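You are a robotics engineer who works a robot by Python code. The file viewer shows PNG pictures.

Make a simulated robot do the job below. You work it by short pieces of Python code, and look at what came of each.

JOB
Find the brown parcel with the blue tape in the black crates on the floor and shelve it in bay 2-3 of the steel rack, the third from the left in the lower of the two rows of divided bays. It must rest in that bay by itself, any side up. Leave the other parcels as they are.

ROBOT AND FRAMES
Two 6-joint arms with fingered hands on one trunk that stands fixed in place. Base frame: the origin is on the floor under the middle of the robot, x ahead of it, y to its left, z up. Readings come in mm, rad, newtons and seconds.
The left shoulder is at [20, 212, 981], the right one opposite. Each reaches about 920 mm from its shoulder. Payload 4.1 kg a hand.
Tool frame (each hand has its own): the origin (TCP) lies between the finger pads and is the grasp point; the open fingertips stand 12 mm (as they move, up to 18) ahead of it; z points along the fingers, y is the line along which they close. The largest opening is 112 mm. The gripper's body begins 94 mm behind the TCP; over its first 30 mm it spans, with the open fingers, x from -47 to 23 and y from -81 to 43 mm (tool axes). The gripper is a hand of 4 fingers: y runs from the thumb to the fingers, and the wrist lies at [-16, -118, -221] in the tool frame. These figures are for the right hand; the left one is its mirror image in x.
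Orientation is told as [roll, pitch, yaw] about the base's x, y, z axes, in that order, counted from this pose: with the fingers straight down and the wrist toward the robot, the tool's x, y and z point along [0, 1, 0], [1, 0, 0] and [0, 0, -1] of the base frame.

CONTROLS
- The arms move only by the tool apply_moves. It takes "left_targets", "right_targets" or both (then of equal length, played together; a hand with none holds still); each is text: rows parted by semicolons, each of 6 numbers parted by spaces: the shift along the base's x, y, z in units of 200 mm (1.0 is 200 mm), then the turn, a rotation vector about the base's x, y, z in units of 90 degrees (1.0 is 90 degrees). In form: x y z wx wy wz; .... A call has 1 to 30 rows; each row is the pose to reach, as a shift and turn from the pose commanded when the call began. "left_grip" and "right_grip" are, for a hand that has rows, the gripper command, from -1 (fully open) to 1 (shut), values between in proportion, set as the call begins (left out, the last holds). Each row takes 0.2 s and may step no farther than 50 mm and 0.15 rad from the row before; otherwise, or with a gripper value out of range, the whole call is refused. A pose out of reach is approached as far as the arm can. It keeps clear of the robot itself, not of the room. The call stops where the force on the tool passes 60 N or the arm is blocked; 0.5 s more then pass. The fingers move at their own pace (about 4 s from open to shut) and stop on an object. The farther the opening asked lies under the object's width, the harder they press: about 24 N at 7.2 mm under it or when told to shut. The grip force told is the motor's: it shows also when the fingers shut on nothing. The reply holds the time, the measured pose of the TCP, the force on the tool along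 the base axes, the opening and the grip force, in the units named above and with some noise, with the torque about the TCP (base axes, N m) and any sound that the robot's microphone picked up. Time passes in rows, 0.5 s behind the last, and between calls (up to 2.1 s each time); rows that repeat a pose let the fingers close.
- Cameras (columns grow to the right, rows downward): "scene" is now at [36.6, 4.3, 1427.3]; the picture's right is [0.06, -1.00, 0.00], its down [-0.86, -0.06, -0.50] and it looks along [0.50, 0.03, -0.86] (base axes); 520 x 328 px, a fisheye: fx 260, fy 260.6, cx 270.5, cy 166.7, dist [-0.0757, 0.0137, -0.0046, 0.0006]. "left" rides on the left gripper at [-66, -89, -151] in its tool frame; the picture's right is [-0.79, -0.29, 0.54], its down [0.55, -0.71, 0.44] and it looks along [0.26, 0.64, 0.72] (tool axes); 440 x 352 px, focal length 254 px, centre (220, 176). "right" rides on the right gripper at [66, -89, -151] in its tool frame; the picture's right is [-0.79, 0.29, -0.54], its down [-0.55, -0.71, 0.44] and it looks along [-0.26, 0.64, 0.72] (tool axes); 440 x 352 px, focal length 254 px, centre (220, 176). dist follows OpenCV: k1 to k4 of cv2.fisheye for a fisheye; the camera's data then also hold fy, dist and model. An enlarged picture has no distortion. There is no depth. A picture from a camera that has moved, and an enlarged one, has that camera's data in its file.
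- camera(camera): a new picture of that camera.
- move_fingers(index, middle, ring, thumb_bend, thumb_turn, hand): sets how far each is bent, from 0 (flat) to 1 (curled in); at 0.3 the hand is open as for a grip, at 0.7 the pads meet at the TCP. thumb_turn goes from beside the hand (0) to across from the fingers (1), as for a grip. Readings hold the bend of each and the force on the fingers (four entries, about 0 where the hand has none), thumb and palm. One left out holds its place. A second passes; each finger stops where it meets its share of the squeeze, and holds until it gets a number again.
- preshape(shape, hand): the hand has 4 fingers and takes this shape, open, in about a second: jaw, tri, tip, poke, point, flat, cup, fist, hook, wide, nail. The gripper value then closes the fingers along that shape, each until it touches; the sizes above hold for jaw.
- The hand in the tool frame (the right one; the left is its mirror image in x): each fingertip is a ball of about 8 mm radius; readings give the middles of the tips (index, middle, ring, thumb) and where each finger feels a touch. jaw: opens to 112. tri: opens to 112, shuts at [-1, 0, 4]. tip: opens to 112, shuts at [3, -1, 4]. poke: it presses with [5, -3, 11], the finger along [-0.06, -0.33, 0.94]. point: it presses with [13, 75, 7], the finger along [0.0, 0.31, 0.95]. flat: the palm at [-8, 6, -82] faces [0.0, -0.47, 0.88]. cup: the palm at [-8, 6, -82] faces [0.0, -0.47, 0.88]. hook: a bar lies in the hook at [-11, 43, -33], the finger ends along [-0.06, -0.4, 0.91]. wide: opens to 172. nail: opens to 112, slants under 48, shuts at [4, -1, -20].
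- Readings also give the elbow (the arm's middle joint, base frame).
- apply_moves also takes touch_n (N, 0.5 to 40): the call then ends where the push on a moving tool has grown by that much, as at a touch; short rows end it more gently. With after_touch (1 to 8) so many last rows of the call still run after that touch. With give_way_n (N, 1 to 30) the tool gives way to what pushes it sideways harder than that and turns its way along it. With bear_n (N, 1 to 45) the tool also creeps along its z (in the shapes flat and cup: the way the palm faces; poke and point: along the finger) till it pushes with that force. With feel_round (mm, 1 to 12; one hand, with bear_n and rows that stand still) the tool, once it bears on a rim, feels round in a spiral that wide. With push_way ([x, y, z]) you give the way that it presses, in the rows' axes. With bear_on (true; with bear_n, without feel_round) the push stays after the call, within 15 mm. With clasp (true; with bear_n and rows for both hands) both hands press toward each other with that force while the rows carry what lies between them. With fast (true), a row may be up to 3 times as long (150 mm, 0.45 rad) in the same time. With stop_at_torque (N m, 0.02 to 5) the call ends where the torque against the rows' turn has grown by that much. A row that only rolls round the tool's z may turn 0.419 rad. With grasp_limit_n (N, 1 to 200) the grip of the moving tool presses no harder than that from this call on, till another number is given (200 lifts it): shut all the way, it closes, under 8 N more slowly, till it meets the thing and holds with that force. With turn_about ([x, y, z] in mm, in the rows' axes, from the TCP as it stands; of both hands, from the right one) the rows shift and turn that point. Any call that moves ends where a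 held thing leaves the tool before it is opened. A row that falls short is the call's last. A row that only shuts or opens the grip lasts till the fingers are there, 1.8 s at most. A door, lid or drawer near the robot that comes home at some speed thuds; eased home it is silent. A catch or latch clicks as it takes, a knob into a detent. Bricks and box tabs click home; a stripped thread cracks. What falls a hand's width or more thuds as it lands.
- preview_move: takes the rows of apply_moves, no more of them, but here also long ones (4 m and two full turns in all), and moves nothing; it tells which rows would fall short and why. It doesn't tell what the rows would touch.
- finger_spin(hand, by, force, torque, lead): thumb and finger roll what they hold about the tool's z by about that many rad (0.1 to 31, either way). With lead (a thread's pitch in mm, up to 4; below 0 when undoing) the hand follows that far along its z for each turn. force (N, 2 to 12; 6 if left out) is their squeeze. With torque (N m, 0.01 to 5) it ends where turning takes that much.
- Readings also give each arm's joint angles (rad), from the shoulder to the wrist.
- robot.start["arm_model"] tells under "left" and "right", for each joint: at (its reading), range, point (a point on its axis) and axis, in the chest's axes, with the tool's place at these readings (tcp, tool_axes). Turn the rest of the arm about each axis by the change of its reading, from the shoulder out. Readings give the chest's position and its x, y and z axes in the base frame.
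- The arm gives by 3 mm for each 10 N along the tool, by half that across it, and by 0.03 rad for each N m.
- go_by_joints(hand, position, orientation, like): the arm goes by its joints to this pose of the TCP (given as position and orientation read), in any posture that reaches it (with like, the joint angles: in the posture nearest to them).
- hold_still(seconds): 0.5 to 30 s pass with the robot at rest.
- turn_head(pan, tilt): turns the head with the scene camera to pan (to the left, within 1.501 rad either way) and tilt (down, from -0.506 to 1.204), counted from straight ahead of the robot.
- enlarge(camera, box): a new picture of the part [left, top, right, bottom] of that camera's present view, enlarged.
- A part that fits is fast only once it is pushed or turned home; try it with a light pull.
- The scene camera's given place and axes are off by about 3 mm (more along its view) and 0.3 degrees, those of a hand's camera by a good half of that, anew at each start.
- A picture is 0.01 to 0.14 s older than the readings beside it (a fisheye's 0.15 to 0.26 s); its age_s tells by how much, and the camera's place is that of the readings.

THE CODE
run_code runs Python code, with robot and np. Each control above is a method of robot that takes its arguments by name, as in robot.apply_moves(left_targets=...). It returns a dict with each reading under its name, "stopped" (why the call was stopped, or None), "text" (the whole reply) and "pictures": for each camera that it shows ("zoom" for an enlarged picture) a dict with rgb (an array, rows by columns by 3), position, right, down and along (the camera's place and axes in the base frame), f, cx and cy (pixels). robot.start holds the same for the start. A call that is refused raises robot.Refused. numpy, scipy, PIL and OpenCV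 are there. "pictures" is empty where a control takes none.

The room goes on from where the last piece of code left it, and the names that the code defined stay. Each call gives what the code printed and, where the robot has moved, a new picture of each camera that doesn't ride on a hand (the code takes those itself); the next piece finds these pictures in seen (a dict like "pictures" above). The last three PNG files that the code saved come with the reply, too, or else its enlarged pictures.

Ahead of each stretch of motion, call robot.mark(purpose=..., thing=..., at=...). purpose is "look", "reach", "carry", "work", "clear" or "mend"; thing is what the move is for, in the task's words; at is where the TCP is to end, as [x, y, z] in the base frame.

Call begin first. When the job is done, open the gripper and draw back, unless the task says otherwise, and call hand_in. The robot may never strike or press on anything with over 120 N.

Request:
begin()

```text
The code runs in /workdir/runs/start0.
t: 0.0
left_position: [453.3, 96.9, 1109.1]
left_orientation: [0.0, 0.0, -0.187]
left_force: [0.9, -0.4, -0.4]
left_ft_torque: [-0.01, 0.01, 0.0]
left_gripper_width: 111.6
left_grip_force: 0.1
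left_shape: jaw
left_bend: [0.3, 0.3, 0.3, 0.3, 0.97]
left_finger forces: [0.1, 0.1, 0.0, 0.0, 0.1, 0.0]
left_fingertips: [[-13.0, 62.5, 3.3], [11.0, 64.5, 4.4], [33.6, 64.0, -0.6], [0.5, -63.7, 1.7]]
left_joint angles: [-0.661, 0.134, 0.0, 1.925, -0.757, 0.81, 0.822]
left_elbow: [86.2, 287.2, 1341.9]
right_position: [485.7, -299.5, 1137.0]
right_orientation: [0.0, 0.0, -0.188]
right_force: [-0.4, 0.2, -0.9]
right_ft_torque: [0.03, 0.01, -0.01]
right_gripper_width: 111.5
right_grip_force: 0.0
right_shape: jaw
right_bend: [0.3, 0.3, 0.3, 0.3, 0.97]
right_finger forces: [0.1, 0.1, 0.0, 0.1, 0.1, 0.0]
right_fingertips: [[11.9, 63.7, 3.6], [-10.8, 64.4, 3.8], [-34.1, 63.5, 0.0], [0.4, -64.0, 2.0]]
right_joint angles: [-0.288, 0.058, 0.0, 1.735, -0.73, 0.922, 0.682]
right_elbow: [72.3, -322.8, 1333.5]
chest position: [0.6, -0.6, 980.8]
chest axes: [[1.0, 0.0, 0.0], [0.0, 1.0, 0.0], [0.0, 0.0, 1.0]]
head pan, tilt: [0.065, 1.045]
at 0 s; pictures: scene
```

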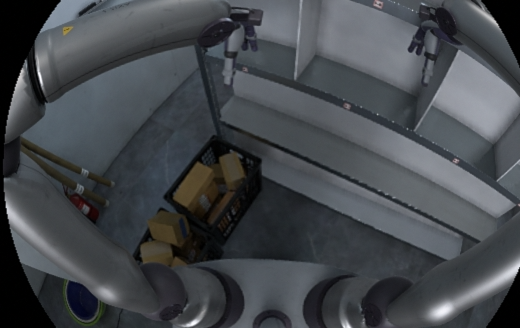

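```python
import json, PIL.Image as I, cv2
print(robot.start.keys())
print(robot.start['arm_model'])
p=robot.start['pictures']['scene']
print({k:v for k,v in p.items() if k!='rgb'})
r=robot.enlarge(camera='scene',box=[120,120,280,280])
print(r['text'])
print({k:v for k,v in r['pictures']['zoom'].items() if k!='rgb'}, r['pictures']['zoom']['rgb'].shape)
```

```text
dict_keys(['stopped', 'text', 't', 'left_position', 'left_orientation', 'left_force', 'left_ft_torque', 'left_gripper_width', 'left_grip_force', 'left_shape', 'left_bend', 'left_finger forces', 'left_fingertips', 'left_joint angles', 'left_elbow', 'right_position', 'right_orientation', 'right_force', 'right_ft_torque', 'right_gripper_width', 'right_grip_force', 'right_shape', 'right_bend', 'right_finger forces', 'right_fingertips', 'right_joint angles', 'right_elbow', 'chest position', 'chest axes', 'head pan, tilt', 'pictures', 'arm_model'])
{'left': {'at': [-0.66235, 0.13422, 0.0, 1.92475, -0.7566, 0.80966, 0.82205], 'range': [[-2.25147, 2.25147], [-1.46608, 2.05949], [0.0, 0.0], [0.03491, 2.56563], [-2.86234, 2.86234], [-2.00713, 2.00713], [-3.00197, 3.00197]], 'point': [[20.0, 156.6, -151.4], [20.0, 211.9, 0.0], [31.8, 241.2, 107.1], [87.6, 287.2, 360.0], [163.7, 228.1, 370.9], [340.5, 135.0, 350.0], [381.9, 127.2, 294.1]], 'axis': [[0.0, 0.3429, 0.9394], [0.615, 0.7407, -0.2704], [0.0, 0.0, 0.0], [0.615, 0.7407, -0.2704], [-0.6965, 0.671, 0.2542], [0.701, 0.5606, 0.4408], [-0.5914, 0.1116, 0.7986]], 'slides': [False, False, False, False, False, False, False], 'tcp': [453.6, 96.9, 128.6], 'tool_axes': [[0.1853, 0.9827, -0.0001], [0.9827, -0.1853, 0.0], [0.0, -0.0001, -1.0]]}, 'right': {'at': [-0.28763, 0.0569, 0.0, 1.73521, -0.72937, 0.92136, 0.68295], 'range': [[-2.25147, 2.25147], [-1.46608, 2.05949], [0.0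, 0.0], [0.03491, 2.56563], [-2.86234, 2.86234], [-2.00713, 2.00713], [-3.00197, 3.00197]], 'point': [[20.0, -156.6, -151.4], [20.0, -211.9, 0.0], [26.1, -248.5, 105.3], [75.1, -323.3, 352.7], [166.8, -303.2, 376.8], [367.4, -292.8, 379.3], [408.8, -300.6, 323.4]], 'axis': [[0.0, 0.3429, -0.9394], [-0.2837, 0.9008, 0.3288], [0.0, 0.0, 0.0], [-0.2837, 0.9008, 0.3288], [0.9355, 0.3353, -0.1113], [-0.3518, 0.8556, -0.3798], [0.5914, -0.1114, -0.7987]], 'slides': [False, False, False, False, False, False, False], 'tcp': [486.6, -298.4, 158.0], 'tool_axes': [[0.1851, 0.9827, 0.0], [0.9827, -0.1851, 0.0], [0.0, 0.0, -1.0]]}}
{'position': array([  36.6,    4.3, 1427.3]), 'right': array([ 0.0642, -0.9979,  0.    ]), 'down': array([-0.8631, -0.0556, -0.5019]), 'along': array([ 0.5009,  0.0322, -0.8649]), 'f': 260.0, 'cx': 270.5, 'cy': 166.7, 'fy': 260.6, 'dist': array([-0.0757,  0.0137, -0.0046,  0.0006]), 'model': 'fisheye', 'age_s': 0.203}
2.53 times; it has an f, cx and cy of its own
{'position': array([  36.6,    4.3, 1427.3]), 'right': array([ 0.0642, -0.9979,  0.    ]), 'down': array([-0.8631, -0.0556, -0.5019]), 'along': array([ 0.5009,  0.0322, -0.8649]), 'f': 658.1, 'cx': 493.8, 'cy': 144.3, 'age_s': 0.203} (520, 520, 3)
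at 0 s; pictures: 002_zoom.png
```

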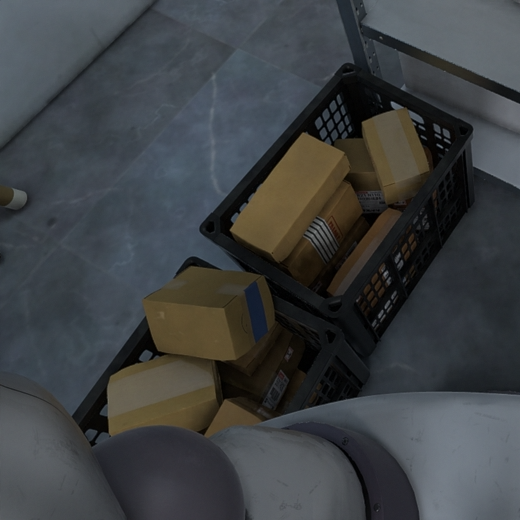

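```python
Z0=r['pictures']['zoom']
Z1=robot.enlarge(camera='scene',box=[140,200,200,260])['pictures']['zoom']
Z2=robot.enlarge(camera='scene',box=[180,0,520,280])['pictures']['zoom']
S0=robot.start['pictures']['scene']
def save(p,name,scale=1,gain=1.0,gamma=1.0):
    a=p['rgb'] if isinstance(p,dict) else p
    a=(np.clip(a/255.*gain,0,1)**gamma*255).astype(np.uint8)
    im=I.fromarray(a)
    if scale!=1: im=im.resize((int(im.width*scale),int(im.height*scale)),I.LANCZOS)
    im.save(name)
save(Z1,'z1.png',2,1.5,0.8); save(Z2,'z2.png',2,1.2,0.8); save(S0,'s0.png',2.5,1.2,0.8)
for z in (Z1,Z2): print({k:v for k,v in z.items() if k!='rgb'},z['rgb'].shape)
```

```text
{'position': array([  36.6,    4.3, 1427.3]), 'right': array([ 0.0642, -0.9979,  0.    ]), 'down': array([-0.8631, -0.0556, -0.5019]), 'along': array([ 0.5009,  0.0322, -0.8649]), 'f': 1635.8, 'cx': 980.5, 'cy': -198.6, 'age_s': 0.203} (520, 520, 3)
{'position': array([  36.6,    4.3, 1427.3]), 'right': array([ 0.0642, -0.9979,  0.    ]), 'down': array([-0.8631, -0.0556, -0.5019]), 'along': array([ 0.5009,  0.0322, -0.8649]), 'f': 121.3, 'cx': 259.8, 'cy': 259.8, 'age_s': 0.203} (520, 520, 3)
at 0 s; pictures: z1.png, z2.png, s0.png
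```

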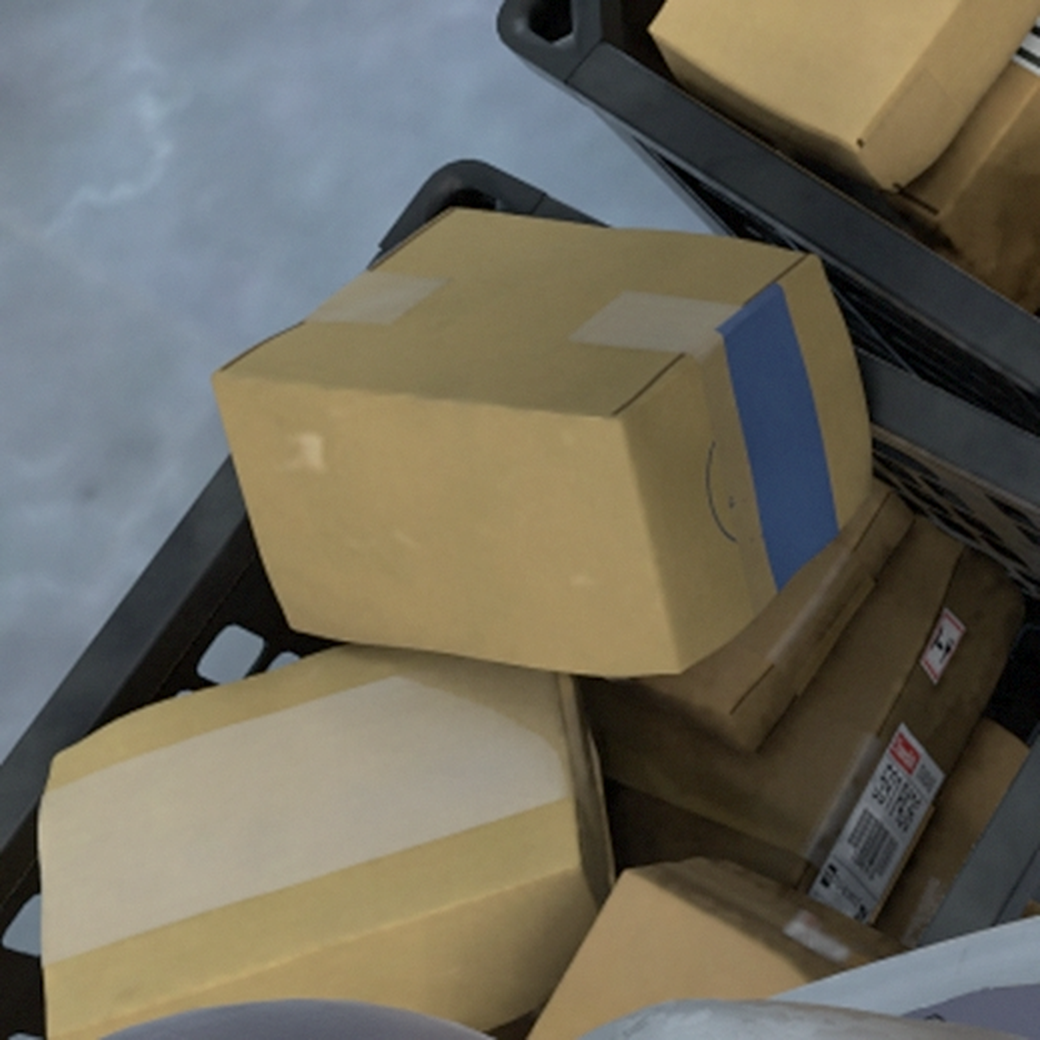

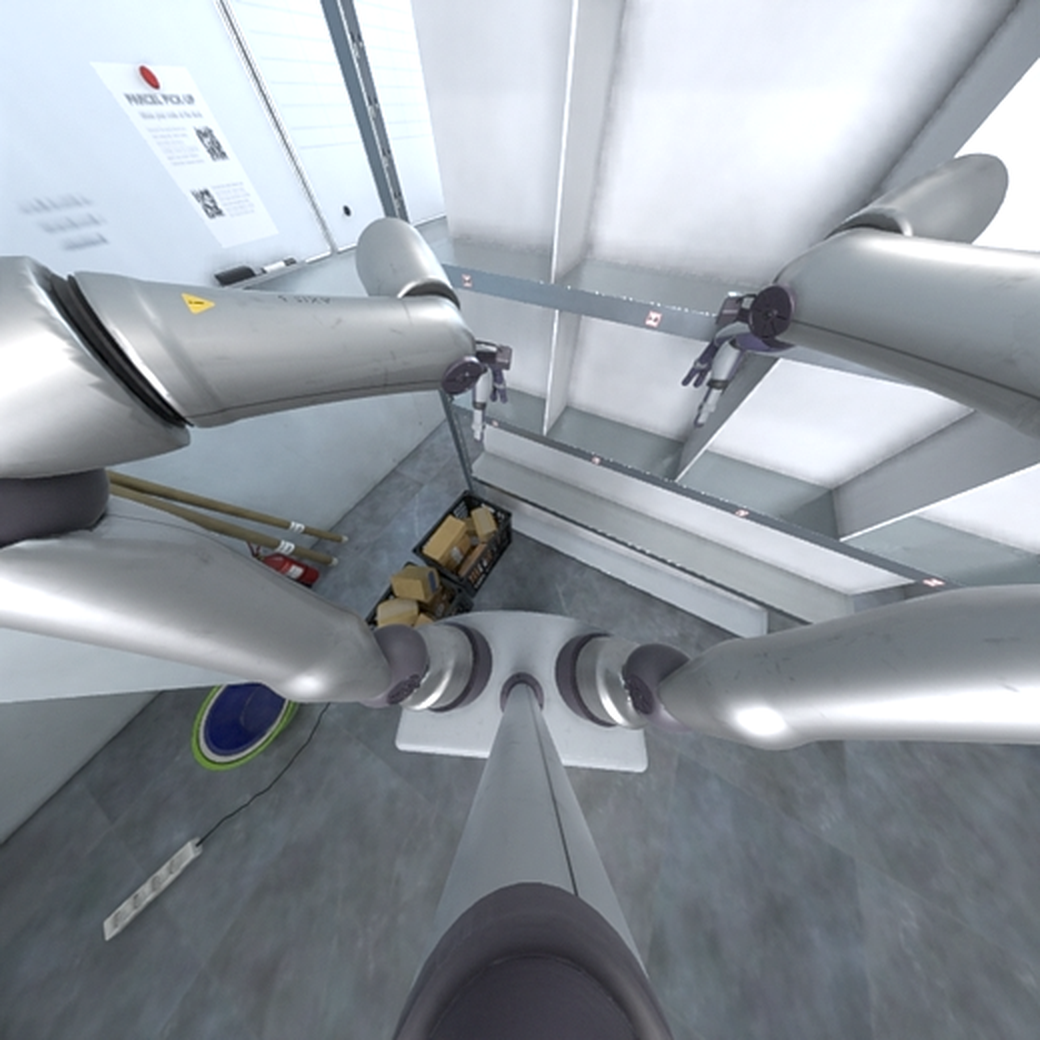

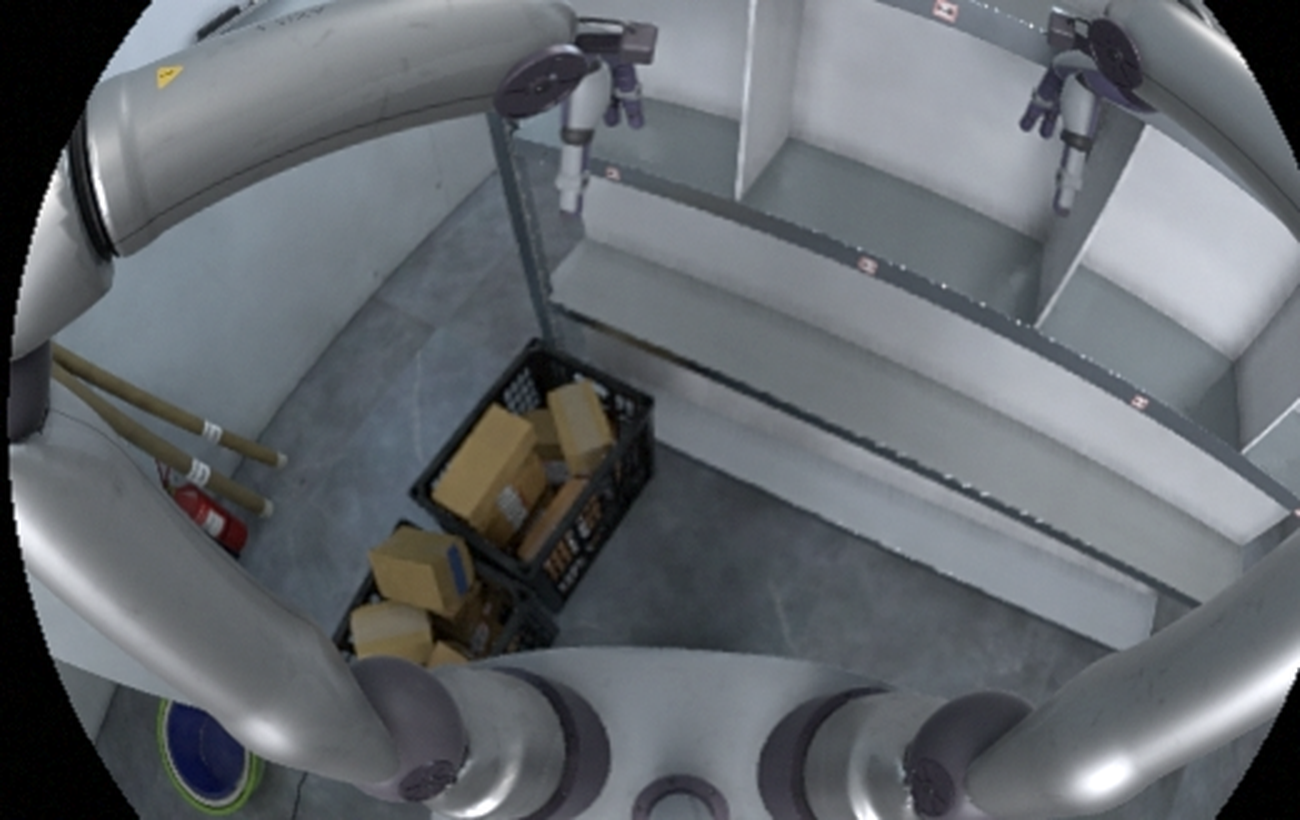

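```python
L0=robot.camera(camera='left')['pictures']['left']
R0=robot.camera(camera='right')['pictures']['right']
Z3=robot.enlarge(camera='scene',box=[380,60,520,230])['pictures']['zoom']
save(L0,'l0.png',2); save(R0,'r0.png',2); save(Z3,'z3.png',2)
for z in (L0,R0,Z3): print({k:v for k,v in z.items() if k!='rgb'},z['rgb'].shape)
```

```text
{'position': array([ 353.2,   48.2, 1258.7]), 'right': array([-0.4274, -0.7264, -0.5382]), 'down': array([-0.5969,  0.6739, -0.4355]), 'along': array([ 0.6791,  0.1351, -0.7216]), 'f': 253.6, 'cx': 220.0, 'cy': 176.0, 'age_s': 0.043} (352, 440, 3)
{'position': array([ 411. , -218.1, 1288.7]), 'right': array([ 0.1364, -0.831 ,  0.5392]), 'down': array([-0.8004, -0.4132, -0.4344]), 'along': array([ 0.5837, -0.3724, -0.7215]), 'f': 253.6, 'cx': 220.0, 'cy': 176.0, 'age_s': 0.036} (352, 440, 3)
{'position': array([  36.6,    4.3, 1427.3]), 'right': array([ 0.0642, -0.9979,  0.    ]), 'down': array([-0.8631, -0.0556, -0.5019]), 'along': array([ 0.5009,  0.0322, -0.8649]), 'f': 200.6, 'cx': 89.6, 'cy': 430.0, 'age_s': 0.203} (520, 520, 3)
at 0 s; pictures: l0.png, r0.png, z3.png
```

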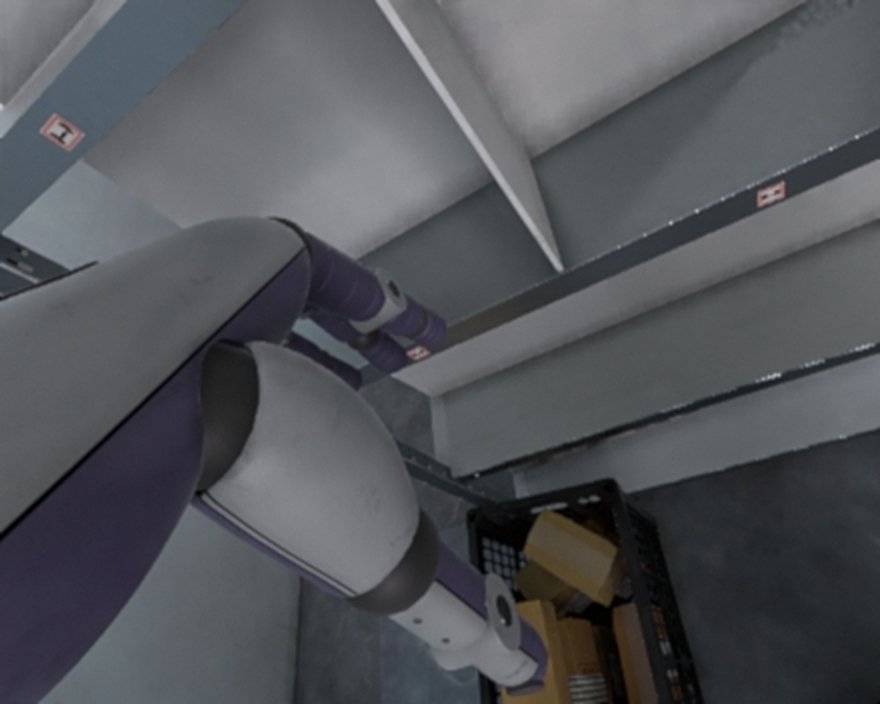

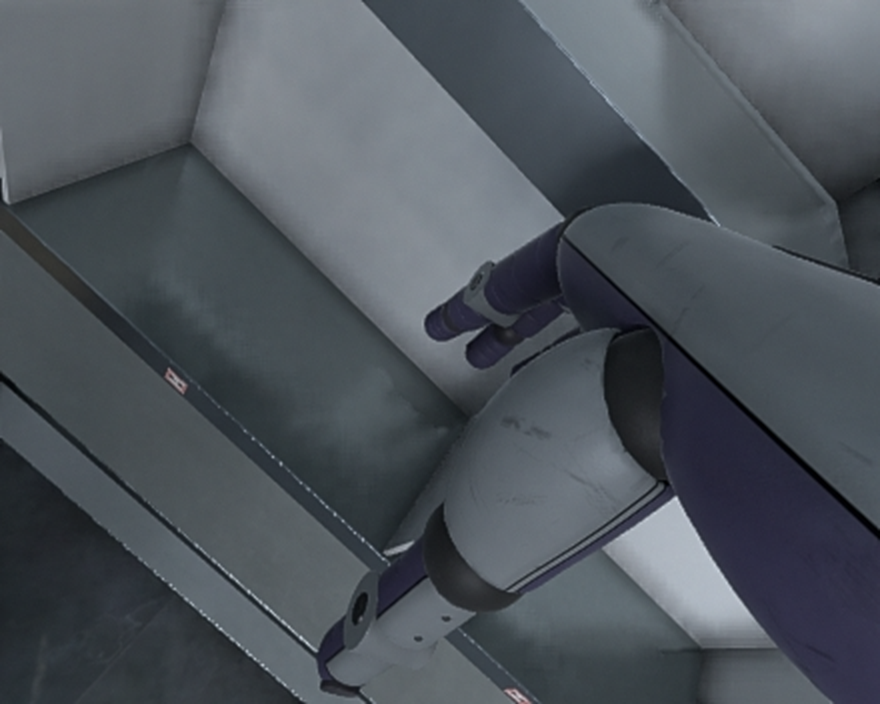

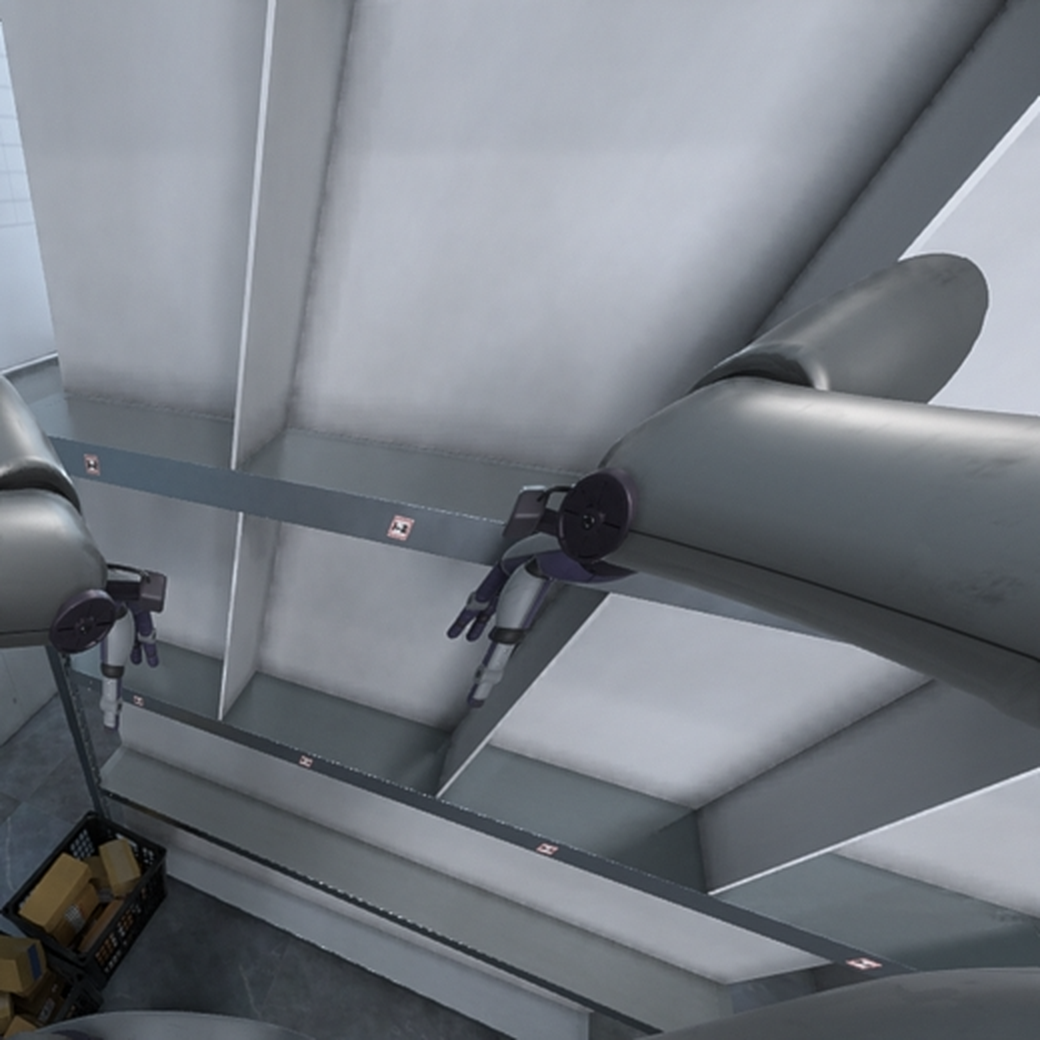

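```python
ims=[]
ZL={}
for n,(u,v) in dict(a=(245,69),b=(347,106),c=(456,161),d=(378,5)).items():
    b=[u-12,max(0,v-12),u+12,max(0,v-12)+24]
    z=robot.enlarge(camera='scene',box=b)['pictures']['zoom']; ZL[n]=z
    ims.append(z['rgb']); print(n,z['f'],z['cx'],z['cy'])
save(np.vstack([np.hstack(ims[:2]),np.hstack(ims[2:])]),'lab.png')
```

```text
a 1939.8 465.2 1039.8
b 1939.8 -350.0 743.6
c 1939.8 -1531.8 317.1
d 1939.8 -792.8 1768.4
at 0 s; pictures: lab.png
```

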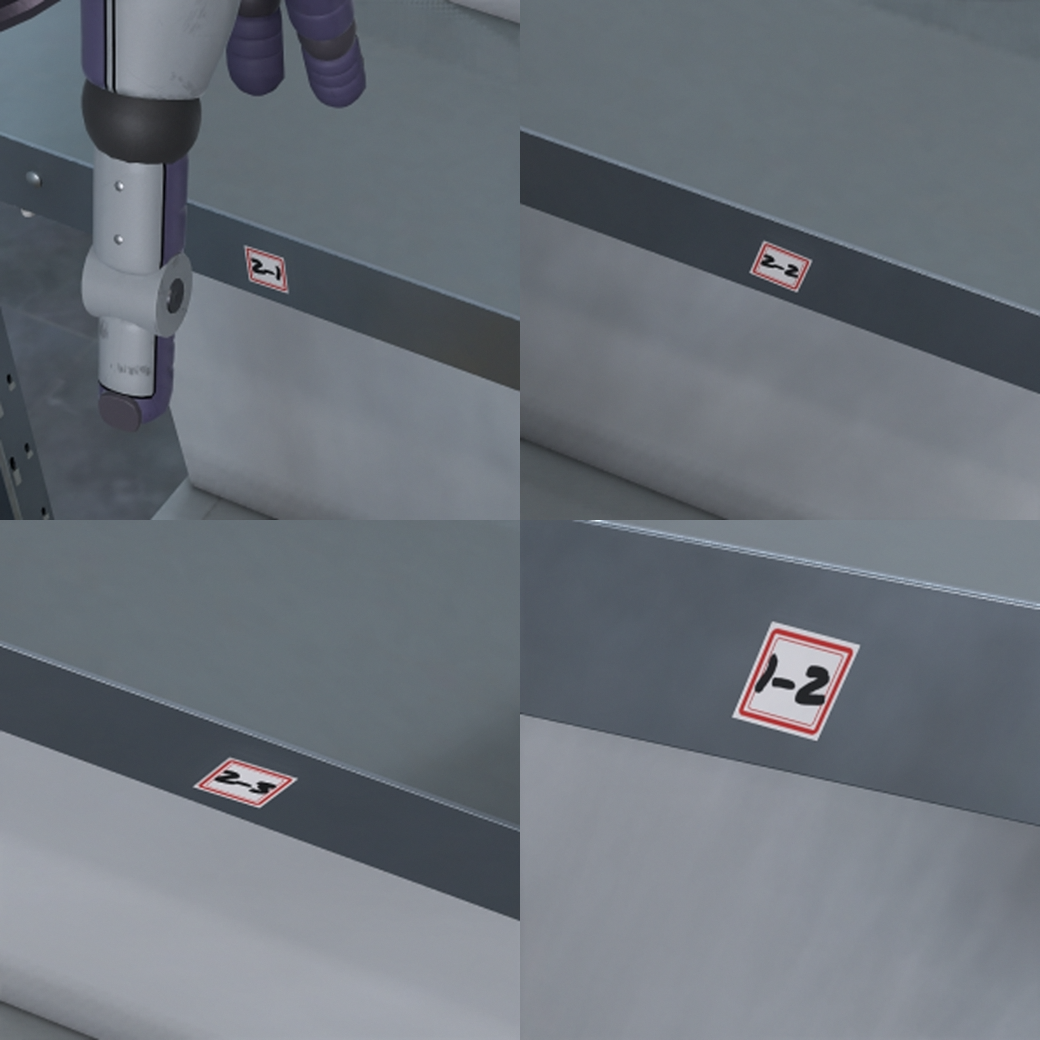

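```python
def ray(p,u,v,s=1):
    u=(u+0.5)/s-0.5 if False else u/s; v=v/s
    if p.get('model')=='fisheye':
        K=np.array([[p['f'],0,p['cx']],[0,p['fy'],p['cy']],[0,0,1]])
        x,y=cv2.fisheye.undistortPoints(np.array([[[u,v]]],float),K,np.array(p['dist'],float))[0,0]
    else:
        x=(u-p['cx'])/p['f']; y=(v-p['cy'])/p['f']
    d=np.array(p['along'])+x*np.array(p['right'])+y*np.array(p['down'])
    return np.array(p['position'],float), d/np.linalg.norm(d)
def tri(*rs):
    A=np.zeros((3,3));b=np.zeros(3)
    for o,d in rs:
        M=np.eye(3)-np.outer(d,d);A+=M;b+=M@o
    x=np.linalg.solve(A,b)
    return x,[round(float(np.linalg.norm(np.cross(x-o,d))),1) for o,d in rs]
def proj(p,X,s=1):
    X=np.atleast_2d(X)-np.array(p['position'])
    z=X@np.array(p['along']); x=X@np.array(p['right'])/z; y=X@np.array(p['down'])/z
    return np.stack([(x*p['f']+p['cx'])*s,(y*p['f']+p['cy'])*s],1)
def onz(r,z):
    o,d=r; return o+d*(z-o[2])/d[2]
np.set_printoptions(precision=3,suppress=True)
print('2-2',tri(ray(ZL['b'],261,266),ray(L0,771,194,2),ray(R0,176,380,2)))
print('2-3',tri(ray(ZL['c'],245,263),ray(R0,517,697,2)))
print('2-1',tri(ray(ZL['a'],266,269),ray(L0,418,353,2)))
print('1-1',tri(ray(Z3,92,464,2),ray(L0,62,132,2)))
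print('d12',tri(ray(Z3,221,718,2),ray(L0,561,270,2),ray(R0,8,203,2)))
print('d23',tri(ray(Z3,438,796,2),ray(R0,386,553,2)))
print('b12',tri(ray(Z3,257,671,2),ray(L0,533,158,2),ray(R0,190,143,2)))
print('b34',tri(ray(Z3,697,809,2),ray(R0,701,648,2)))
print('b23',tri(ray(Z3,452,733,2),ray(R0,470,416,2)))
print('crate corner',tri(ray(Z0,347,68),ray(L0,474,514,2)), tri(ray(Z0,466,129),ray(L0,609,486,2)))
```

```text
2-2 (array([ 617.544, -203.206,  837.713]), [5.6, 4.2, 1.6])
2-3 (array([ 438.932, -597.679,  839.784]), [4.2, 4.2])
2-1 (array([743.084, 139.398, 866.552]), [2.9, 2.9])
1-1 (array([ 805.978,  182.753, 1213.016]), [4.0, 4.0])
d12 (array([696.57 , -32.726, 864.239]), [6.7, 6.5, 2.1])
d23 (array([ 520.647, -419.573,  869.442]), [4.1, 4.1])
b12 (array([ 854.31 , -110.598,  865.902]), [5.8, 4.7, 1.2])
b34 (array([ 528.133, -876.605,  854.878]), [6.1, 6.1])
b23 (array([ 690.089, -492.986,  863.623]), [4.3, 4.3])
crate corner (array([816.486, 351.869, 354.987]), [0.3, 0.3]) (array([695.613, 106.457, 341.793]), [5.9, 5.9])
at 0 s; pictures: none, as the robot has not moved
```

```python
from scipy.optimize import least_squares
from scipy.spatial.transform import Rotation as Rot, Slerp
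Z4=robot.enlarge(camera='scene',box=[145,203,193,251])['pictures']['zoom']
save(Z4,'z4.png',2,1.7,0.8)
pts={'A':(214,374),'B':(455,208),'C':(815,254),'D':(617,416),'E':(290,628),'F':(680,674),'G':(873,490)}
sg={'A':(-1,1,1),'B':(1,1,1),'C':(1,-1,1),'D':(-1,-1,1),'E':(-1,1,-1),'F':(-1,-1,-1),'G':(1,-1,-1),'H':(1,1,-1)}
o,d=ray(Z1,540,440,2)
def boxpts(c,Rm,dim,keys): return np.array([c+Rm@(np.array(sg[k])*dim/2) for k in keys])
def res(x,zc):
    c=np.array([x[0],x[1],zc]);Rm=Rot.from_rotvec(x[2:5]).as_matrix()
    return (proj(Z1,boxpts(c,Rm,x[5:8],pts.keys()),2)-np.array(list(pts.values()))).ravel()
for zc in (330,380,430):
    c=onz((o,d),zc)
    s=least_squares(res,[c[0],c[1],0,0,0,100,150,100],args=(zc,))
    print(zc,s.x,np.abs(s.fun).max()); 
print(Rot.from_rotvec(s.x[2:5]).as_matrix(), s.fun)
for n,(u,v) in dict(c1=(347,68),c2=(466,129),c3=(335,305),c4=(210,227),d1=(192,263),d2=(332,337)).items(): print(n,onz(ray(Z0,u,v),345))
```

```text
330 [317.468 497.634  -0.205   0.701  -0.19  106.288 155.063  96.261] 7.14904163143791
380 [304.67  475.155  -0.205   0.701  -0.19  101.445 147.997  91.875] 7.149039959735376
430 [291.871 452.676  -0.205   0.701  -0.19   96.602 140.931  87.489] 7.149040457611534
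[[ 0.749  0.104  0.655]
 [-0.241  0.963  0.123]
 [-0.618 -0.25   0.746]] [ 5.205 -0.344 -5.767  5.446  5.319 -7.149 -2.299  1.489  0.302 -3.633
 -2.415  4.02  -0.467  0.079]
c1 [823.659 354.791 345.   ]
c2 [693.991 100.256 345.   ]
c3 [337.629 288.633 345.   ]
c4 [462.014 535.61  345.   ]
d1 [394.317 547.815 345.   ]
d2 [285.166 283.75  345.   ]
at 0 s; pictures: z4.png
```

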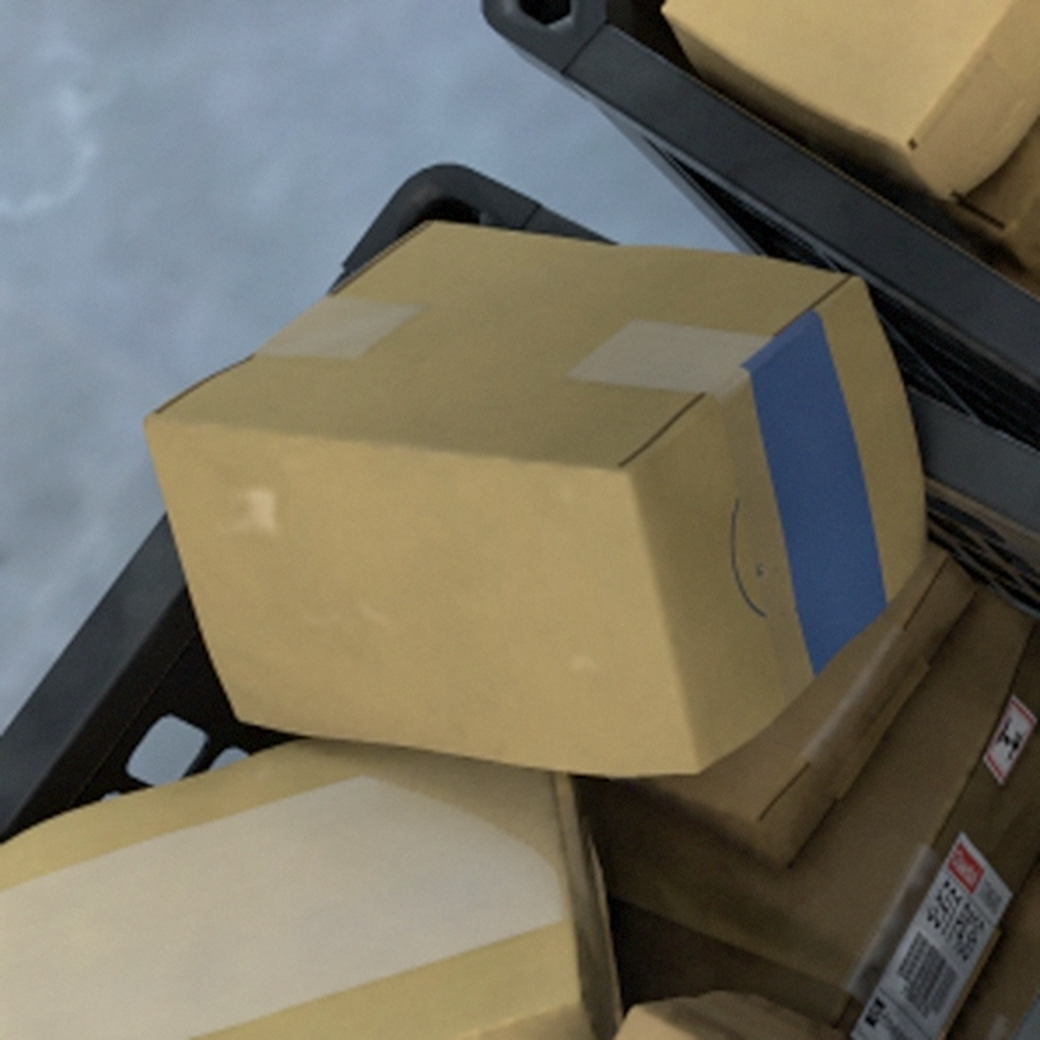

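```python
def mosaic(zs,axis_pt,f=1900,size=1300,up=np.array([1.,0,0])):
    o=np.mean([z['position'] for z in zs],0)
    a=np.array(axis_pt,float)-o; a/=np.linalg.norm(a)
    rt=np.cross(a,up); rt/=np.linalg.norm(rt); dn=np.cross(a,rt)
    Kv=np.array([[f,0,size/2],[0,f,size/2],[0,0,1]]);Rv=np.array([rt,dn,a])
    acc=np.zeros((size,size,3));w=np.zeros((size,size))
    for z in zs:
        K=np.array([[z['f'],0,z['cx']-0.5],[0,z['f'],z['cy']-0.5],[0,0,1]]);Rz=np.array([z['right'],z['down'],z['along']])
        H=Kv@Rv@np.linalg.inv(Rz)@np.linalg.inv(K)
        h,wd=z['rgb'].shape[:2]
        m=np.outer(np.minimum(np.arange(h),np.arange(h)[::-1]),np.minimum(np.arange(wd),np.arange(wd)[::-1])).astype(np.float32)**2*z['f']**4/1e13
        mm=cv2.warpPerspective(m,H,(size,size))
        acc+=cv2.warpPerspective(z['rgb'].astype(np.float32),H,(size,size),flags=cv2.INTER_CUBIC)*mm[...,None];w+=mm
    return dict(rgb=np.clip(acc/np.maximum(w,1e-6)[...,None],0,255).astype(np.uint8),position=o,right=rt,down=dn,along=a,f=f,cx=size/2,cy=size/2)
zsA=[robot.enlarge(camera='scene',box=[u-26,v-26,u+26,v+26])['pictures']['zoom'] for u in (125,169,213,257) for v in (150,190,228,268)]
MA=mosaic(zsA,[330,430,380])
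save(MA,'ma.png',1,1.7,0.8)
Z5=robot.enlarge(camera='scene',box=[405,40,519,190])['pictures']['zoom']
save(Z5,'z5.png',2)
print(Z5['f'],Z5['cx'],Z5['cy'])
```

```text
226.1 35.1 484.6
at 0 s; pictures: ma.png, z5.png
```

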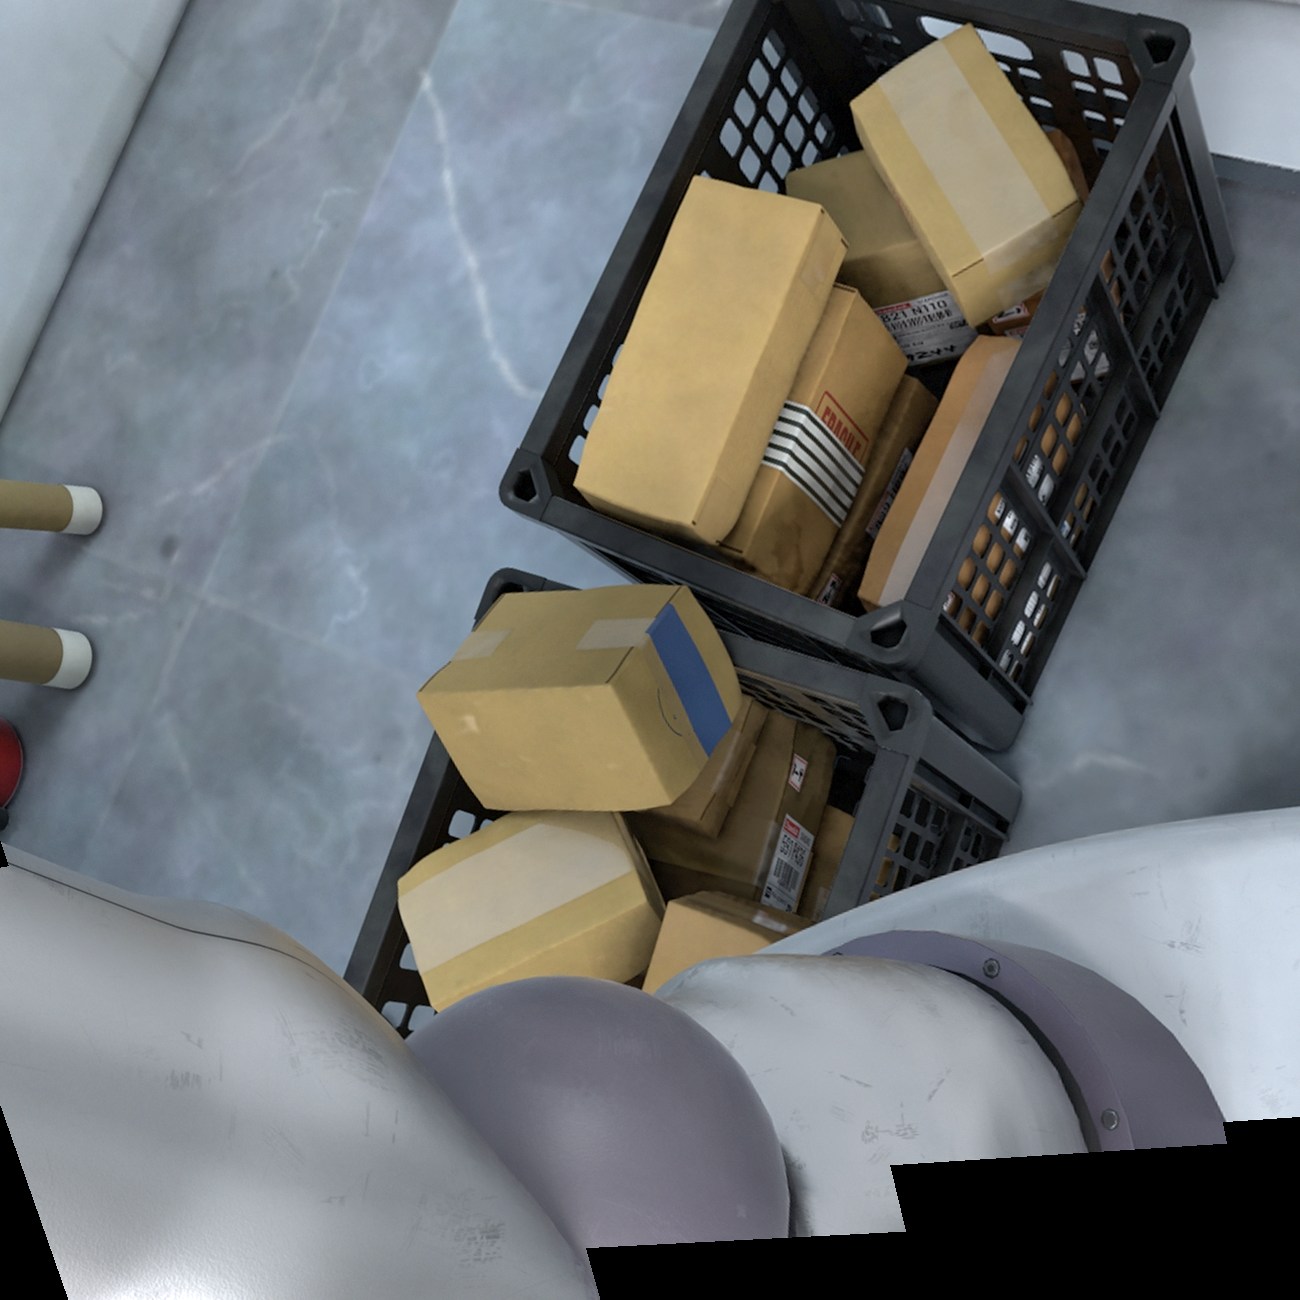

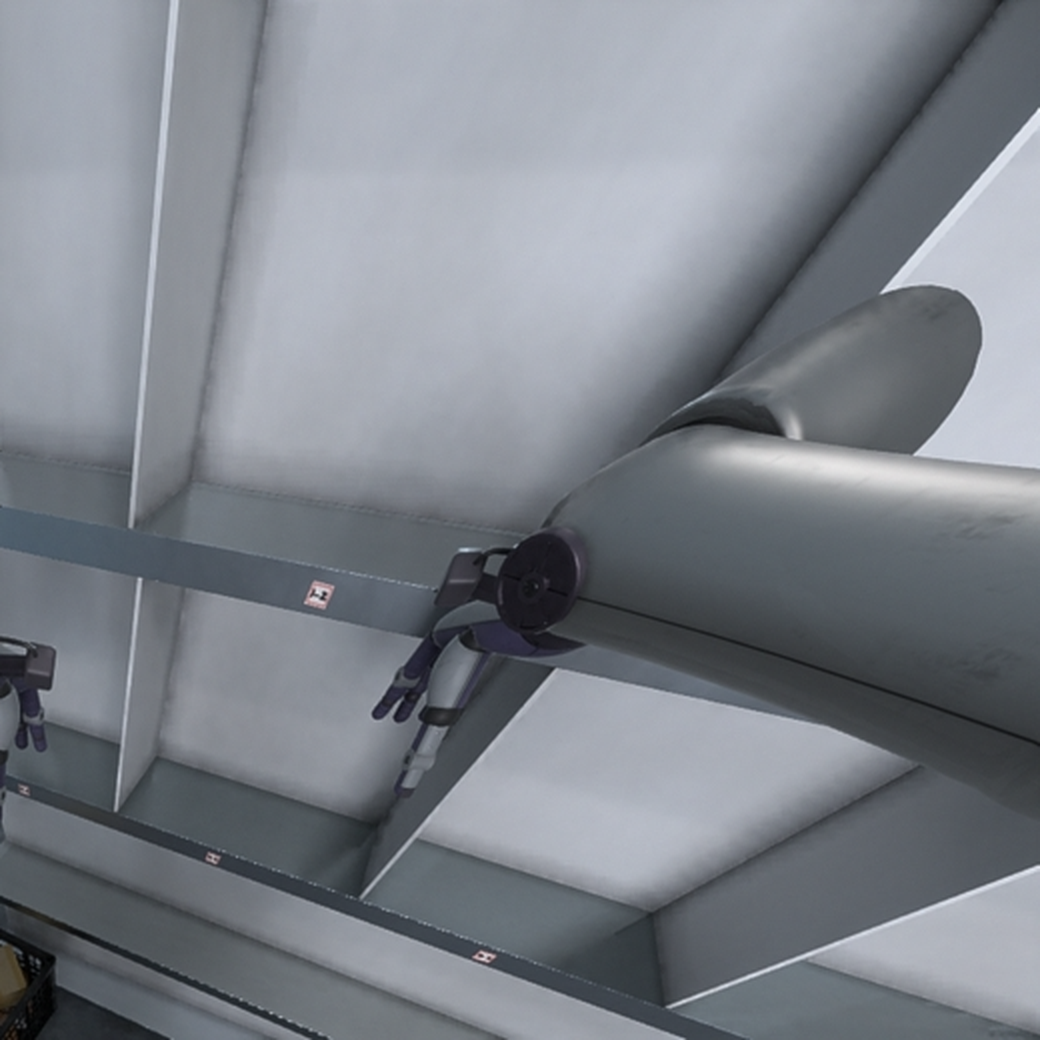

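```python
AM=robot.start['arm_model']; CH=np.array([0,0,981.])
def rotm(a,t):
    a=np.asarray(a,float);a=a/np.linalg.norm(a);K=np.array([[0,-a[2],a[1]],[a[2],0,-a[0]],[-a[1],a[0],0]])
    return np.eye(3)+np.sin(t)*K+(1-np.cos(t))*K@K
IDX=[0,1,3,4,5,6]
def fk(h,q,full=False):
    m=AM[h];R=np.eye(3);t=np.zeros(3);P=[];A=[]
    for k,i in enumerate(IDX):
        p=np.array(m['point'][i]);a=np.array(m['axis'][i])
        P.append(R@p+t+CH);A.append(R@a)
        Ri=rotm(a,q[k]-m['at'][i]); t=t+R@(p-Ri@p); R=R@Ri
    T=R@np.array(m['tcp'])+t+CH; Rt=R@np.array(m['tool_axes']).T
    return (T,Rt,np.array(P),np.array(A)) if full else (T,Rt)
LIM={h:np.array([AM[h]['range'][i] for i in IDX]) for h in AM}
Q0={h:np.array([AM[h]['at'][i] for i in IDX]) for h in AM}
def ik(h,p,R,q0,n=60):
    q=np.array(q0,float)
    for it in range(n):
        T,Rt,P,A=fk(h,q,True)
        e=np.r_[(p-T)/300,Rot.from_matrix(R@Rt.T).as_rotvec()]
        if np.linalg.norm(e)<1e-4:break
        J=np.vstack([np.cross(A,T-P).T/300,A.T])
        dq=J.T@np.linalg.solve(J@J.T+1e-3*np.eye(6),e)
        dq*=min(1,0.4/np.abs(dq).max())
        q=np.clip(q+dq,LIM[h][:,0],LIM[h][:,1])
    return q,np.linalg.norm(e)
rng=np.random.default_rng(0)
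def ikall(h,p,R,n=40):
    S=[]
    for i in range(n):
        q,e=ik(h,p,R,rng.uniform(LIM[h][:,0],LIM[h][:,1]))
        if e<2e-3 and not any(np.abs(q-s).max()<0.1 for s in S):S.append(q)
    return S
RD=np.array([[0,1,0],[1,0,0],[0,0,-1.]]).T
def R_of(o): return Rot.from_euler('xyz',o).as_matrix()@RD
def o_of(R): return Rot.from_matrix(R@RD.T).as_euler('xyz')
print(R_of(robot.start['left_orientation']),fk('left',Q0['left']))
im=cv2.resize(Z2['rgb'],None,fx=2,fy=2,interpolation=cv2.INTER_CUBIC)
for h in AM:
    T,Rt,P,A=fk(h,Q0[h],True)
    uv=proj(Z2,np.vstack([P,T]),2).astype(int)
    for a,b in zip(uv[:-1],uv[1:]): cv2.line(im,tuple(map(int,a)),tuple(map(int,b)),(255,0,0),1); cv2.circle(im,tuple(map(int,a)),4,(255,0,0),1)
    for k,c in ((4,(0,255,0)),(5,(0,0,255))):
        for s in (-150,-100,-50,50,100,150):
            cv2.circle(im,tuple(map(int,proj(Z2,P[4]+A[k]*s,2)[0])),3,c,-1)
save(im,'ov.png')
# rack
zs=865
for n,(u,v) in dict(d12=(117,811),d23=(361,897),d34=(668,1005),b12=(158,757),b34=(652,913)).items(): print(n,onz(ray(Z5,u,v,2),zs))
```

```text
[[ 0.186  0.983  0.   ]
 [ 0.983 -0.186  0.   ]
 [ 0.     0.    -1.   ]] (array([ 453.6,   96.9, 1109.6]), array([[ 0.185,  0.983,  0.   ],
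       [ 0.983, -0.185, -0.   ],
       [-0.   ,  0.   , -1.   ]]))
d12 [696.938 -37.813 865.   ]
d23 [ 523.828 -426.078  865.   ]
d34 [ 358.229 -798.409  865.   ]
b12 [ 857.105 -116.726  865.   ]
b34 [ 520.596 -867.879  865.   ]
at 0 s; pictures: ov.png
```

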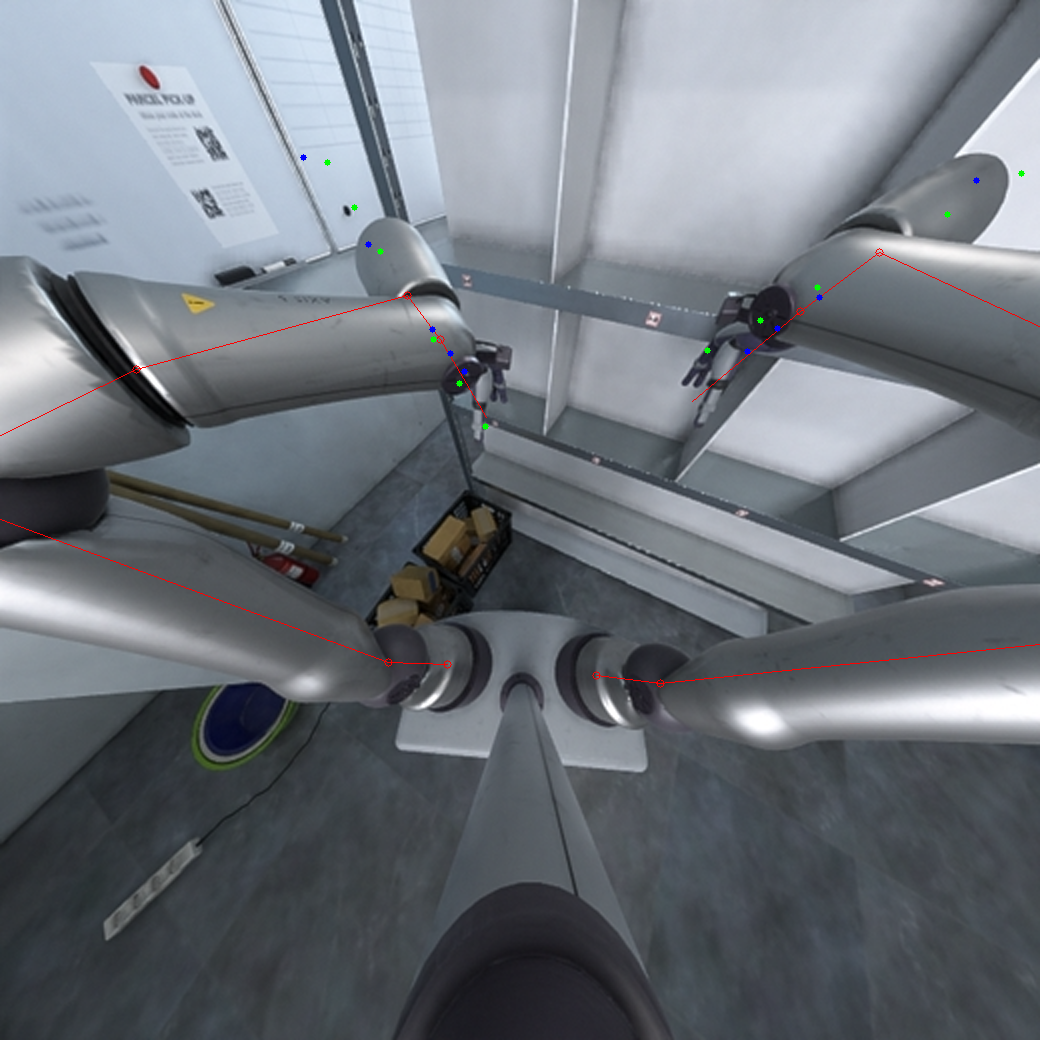

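```python
robot.mark(purpose='look',thing='brown parcel with the blue tape',at=robot.start['left_position'])
r=robot.turn_head(pan=1.0,tilt=1.0)
print(r['text'])
S1=robot.camera(camera='scene')['pictures']['scene']
print({k:v for k,v in S1.items() if k!='rgb'})
def fproj(p,X):
    X=np.array(X,float)-p['position']; c=np.array([X@p['right'],X@p['down'],X@p['along']])
    rr=np.hypot(c[0],c[1]);th=np.arctan2(rr,c[2]);k=p['dist']
    td=th*(1+k[0]*th**2+k[1]*th**4+k[2]*th**6+k[3]*th**8)
    return np.array([p['cx']+p['f']*td*c[0]/rr,p['cy']+p['fy']*td*c[1]/rr])
u0,v0=fproj(S1,[330,430,380]).astype(int).tolist()
zsB=[robot.enlarge(camera='scene',box=[u0+u-26,v0+v-26,u0+u+26,v0+v+26])['pictures']['zoom'] for u in (-72,-24,24,72) for v in (-72,-24,24,72)]
MB=mosaic(zsB,[330,430,380])
save(MB,'mb.png',1,1.7,0.8)
```

```text
t: 1.6
left_position: [453.3, 96.9, 1109.1]
left_orientation: [0.0, 0.0, -0.187]
left_force: [-0.1, 0.3, 0.8]
left_ft_torque: [0.01, 0.01, -0.01]
left_gripper_width: 111.6
left_grip_force: 0.1
left_shape: jaw
left_bend: [0.3, 0.3, 0.3, 0.3, 0.97]
left_finger forces: [0.1, 0.0, 0.0, 0.1, 0.0, 0.0]
left_fingertips: [[-13.0, 62.5, 3.3], [11.0, 64.5, 4.4], [33.6, 64.0, -0.6], [0.5, -63.7, 1.7]]
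left_joint angles: [-0.663, 0.134, 0.0, 1.925, -0.756, 0.81, 0.822]
left_elbow: [86.2, 287.2, 1341.9]
right_position: [485.7, -299.5, 1137.0]
right_orientation: [0.0, 0.0, -0.188]
right_force: [-0.5, 0.4, -0.6]
right_ft_torque: [0.01, -0.01, 0.0]
right_gripper_width: 111.5
right_grip_force: 0.0
right_shape: jaw
right_bend: [0.3, 0.3, 0.3, 0.3, 0.97]
right_finger forces: [0.0, 0.0, 0.1, 0.1, 0.0, 0.1]
right_fingertips: [[11.9, 63.7, 3.6], [-10.8, 64.4, 3.8], [-34.1, 63.5, 0.0], [0.4, -64.0, 2.0]]
right_joint angles: [-0.288, 0.058, 0.0, 1.735, -0.73, 0.922, 0.682]
right_elbow: [72.3, -322.8, 1333.5]
chest position: [0.6, -0.6, 980.8]
chest axes: [[1.0, 0.0, 0.0], [0.0, 1.0, 0.0], [0.0, 0.0, 1.0]]
head pan, tilt: [1.0, 1.0]
{'position': array([   7.7,   58.7, 1430.4]), 'right': array([ 0.841, -0.541,  0.   ]), 'down': array([-0.455, -0.708, -0.541]), 'along': array([ 0.292,  0.455, -0.841]), 'f': 260.0, 'cx': 270.5, 'cy': 166.7, 'fy': 260.6, 'dist': array([-0.076,  0.014, -0.005,  0.001]), 'model': 'fisheye', 'age_s': 0.223}
at 2 s; pictures: scene, mb.png
```

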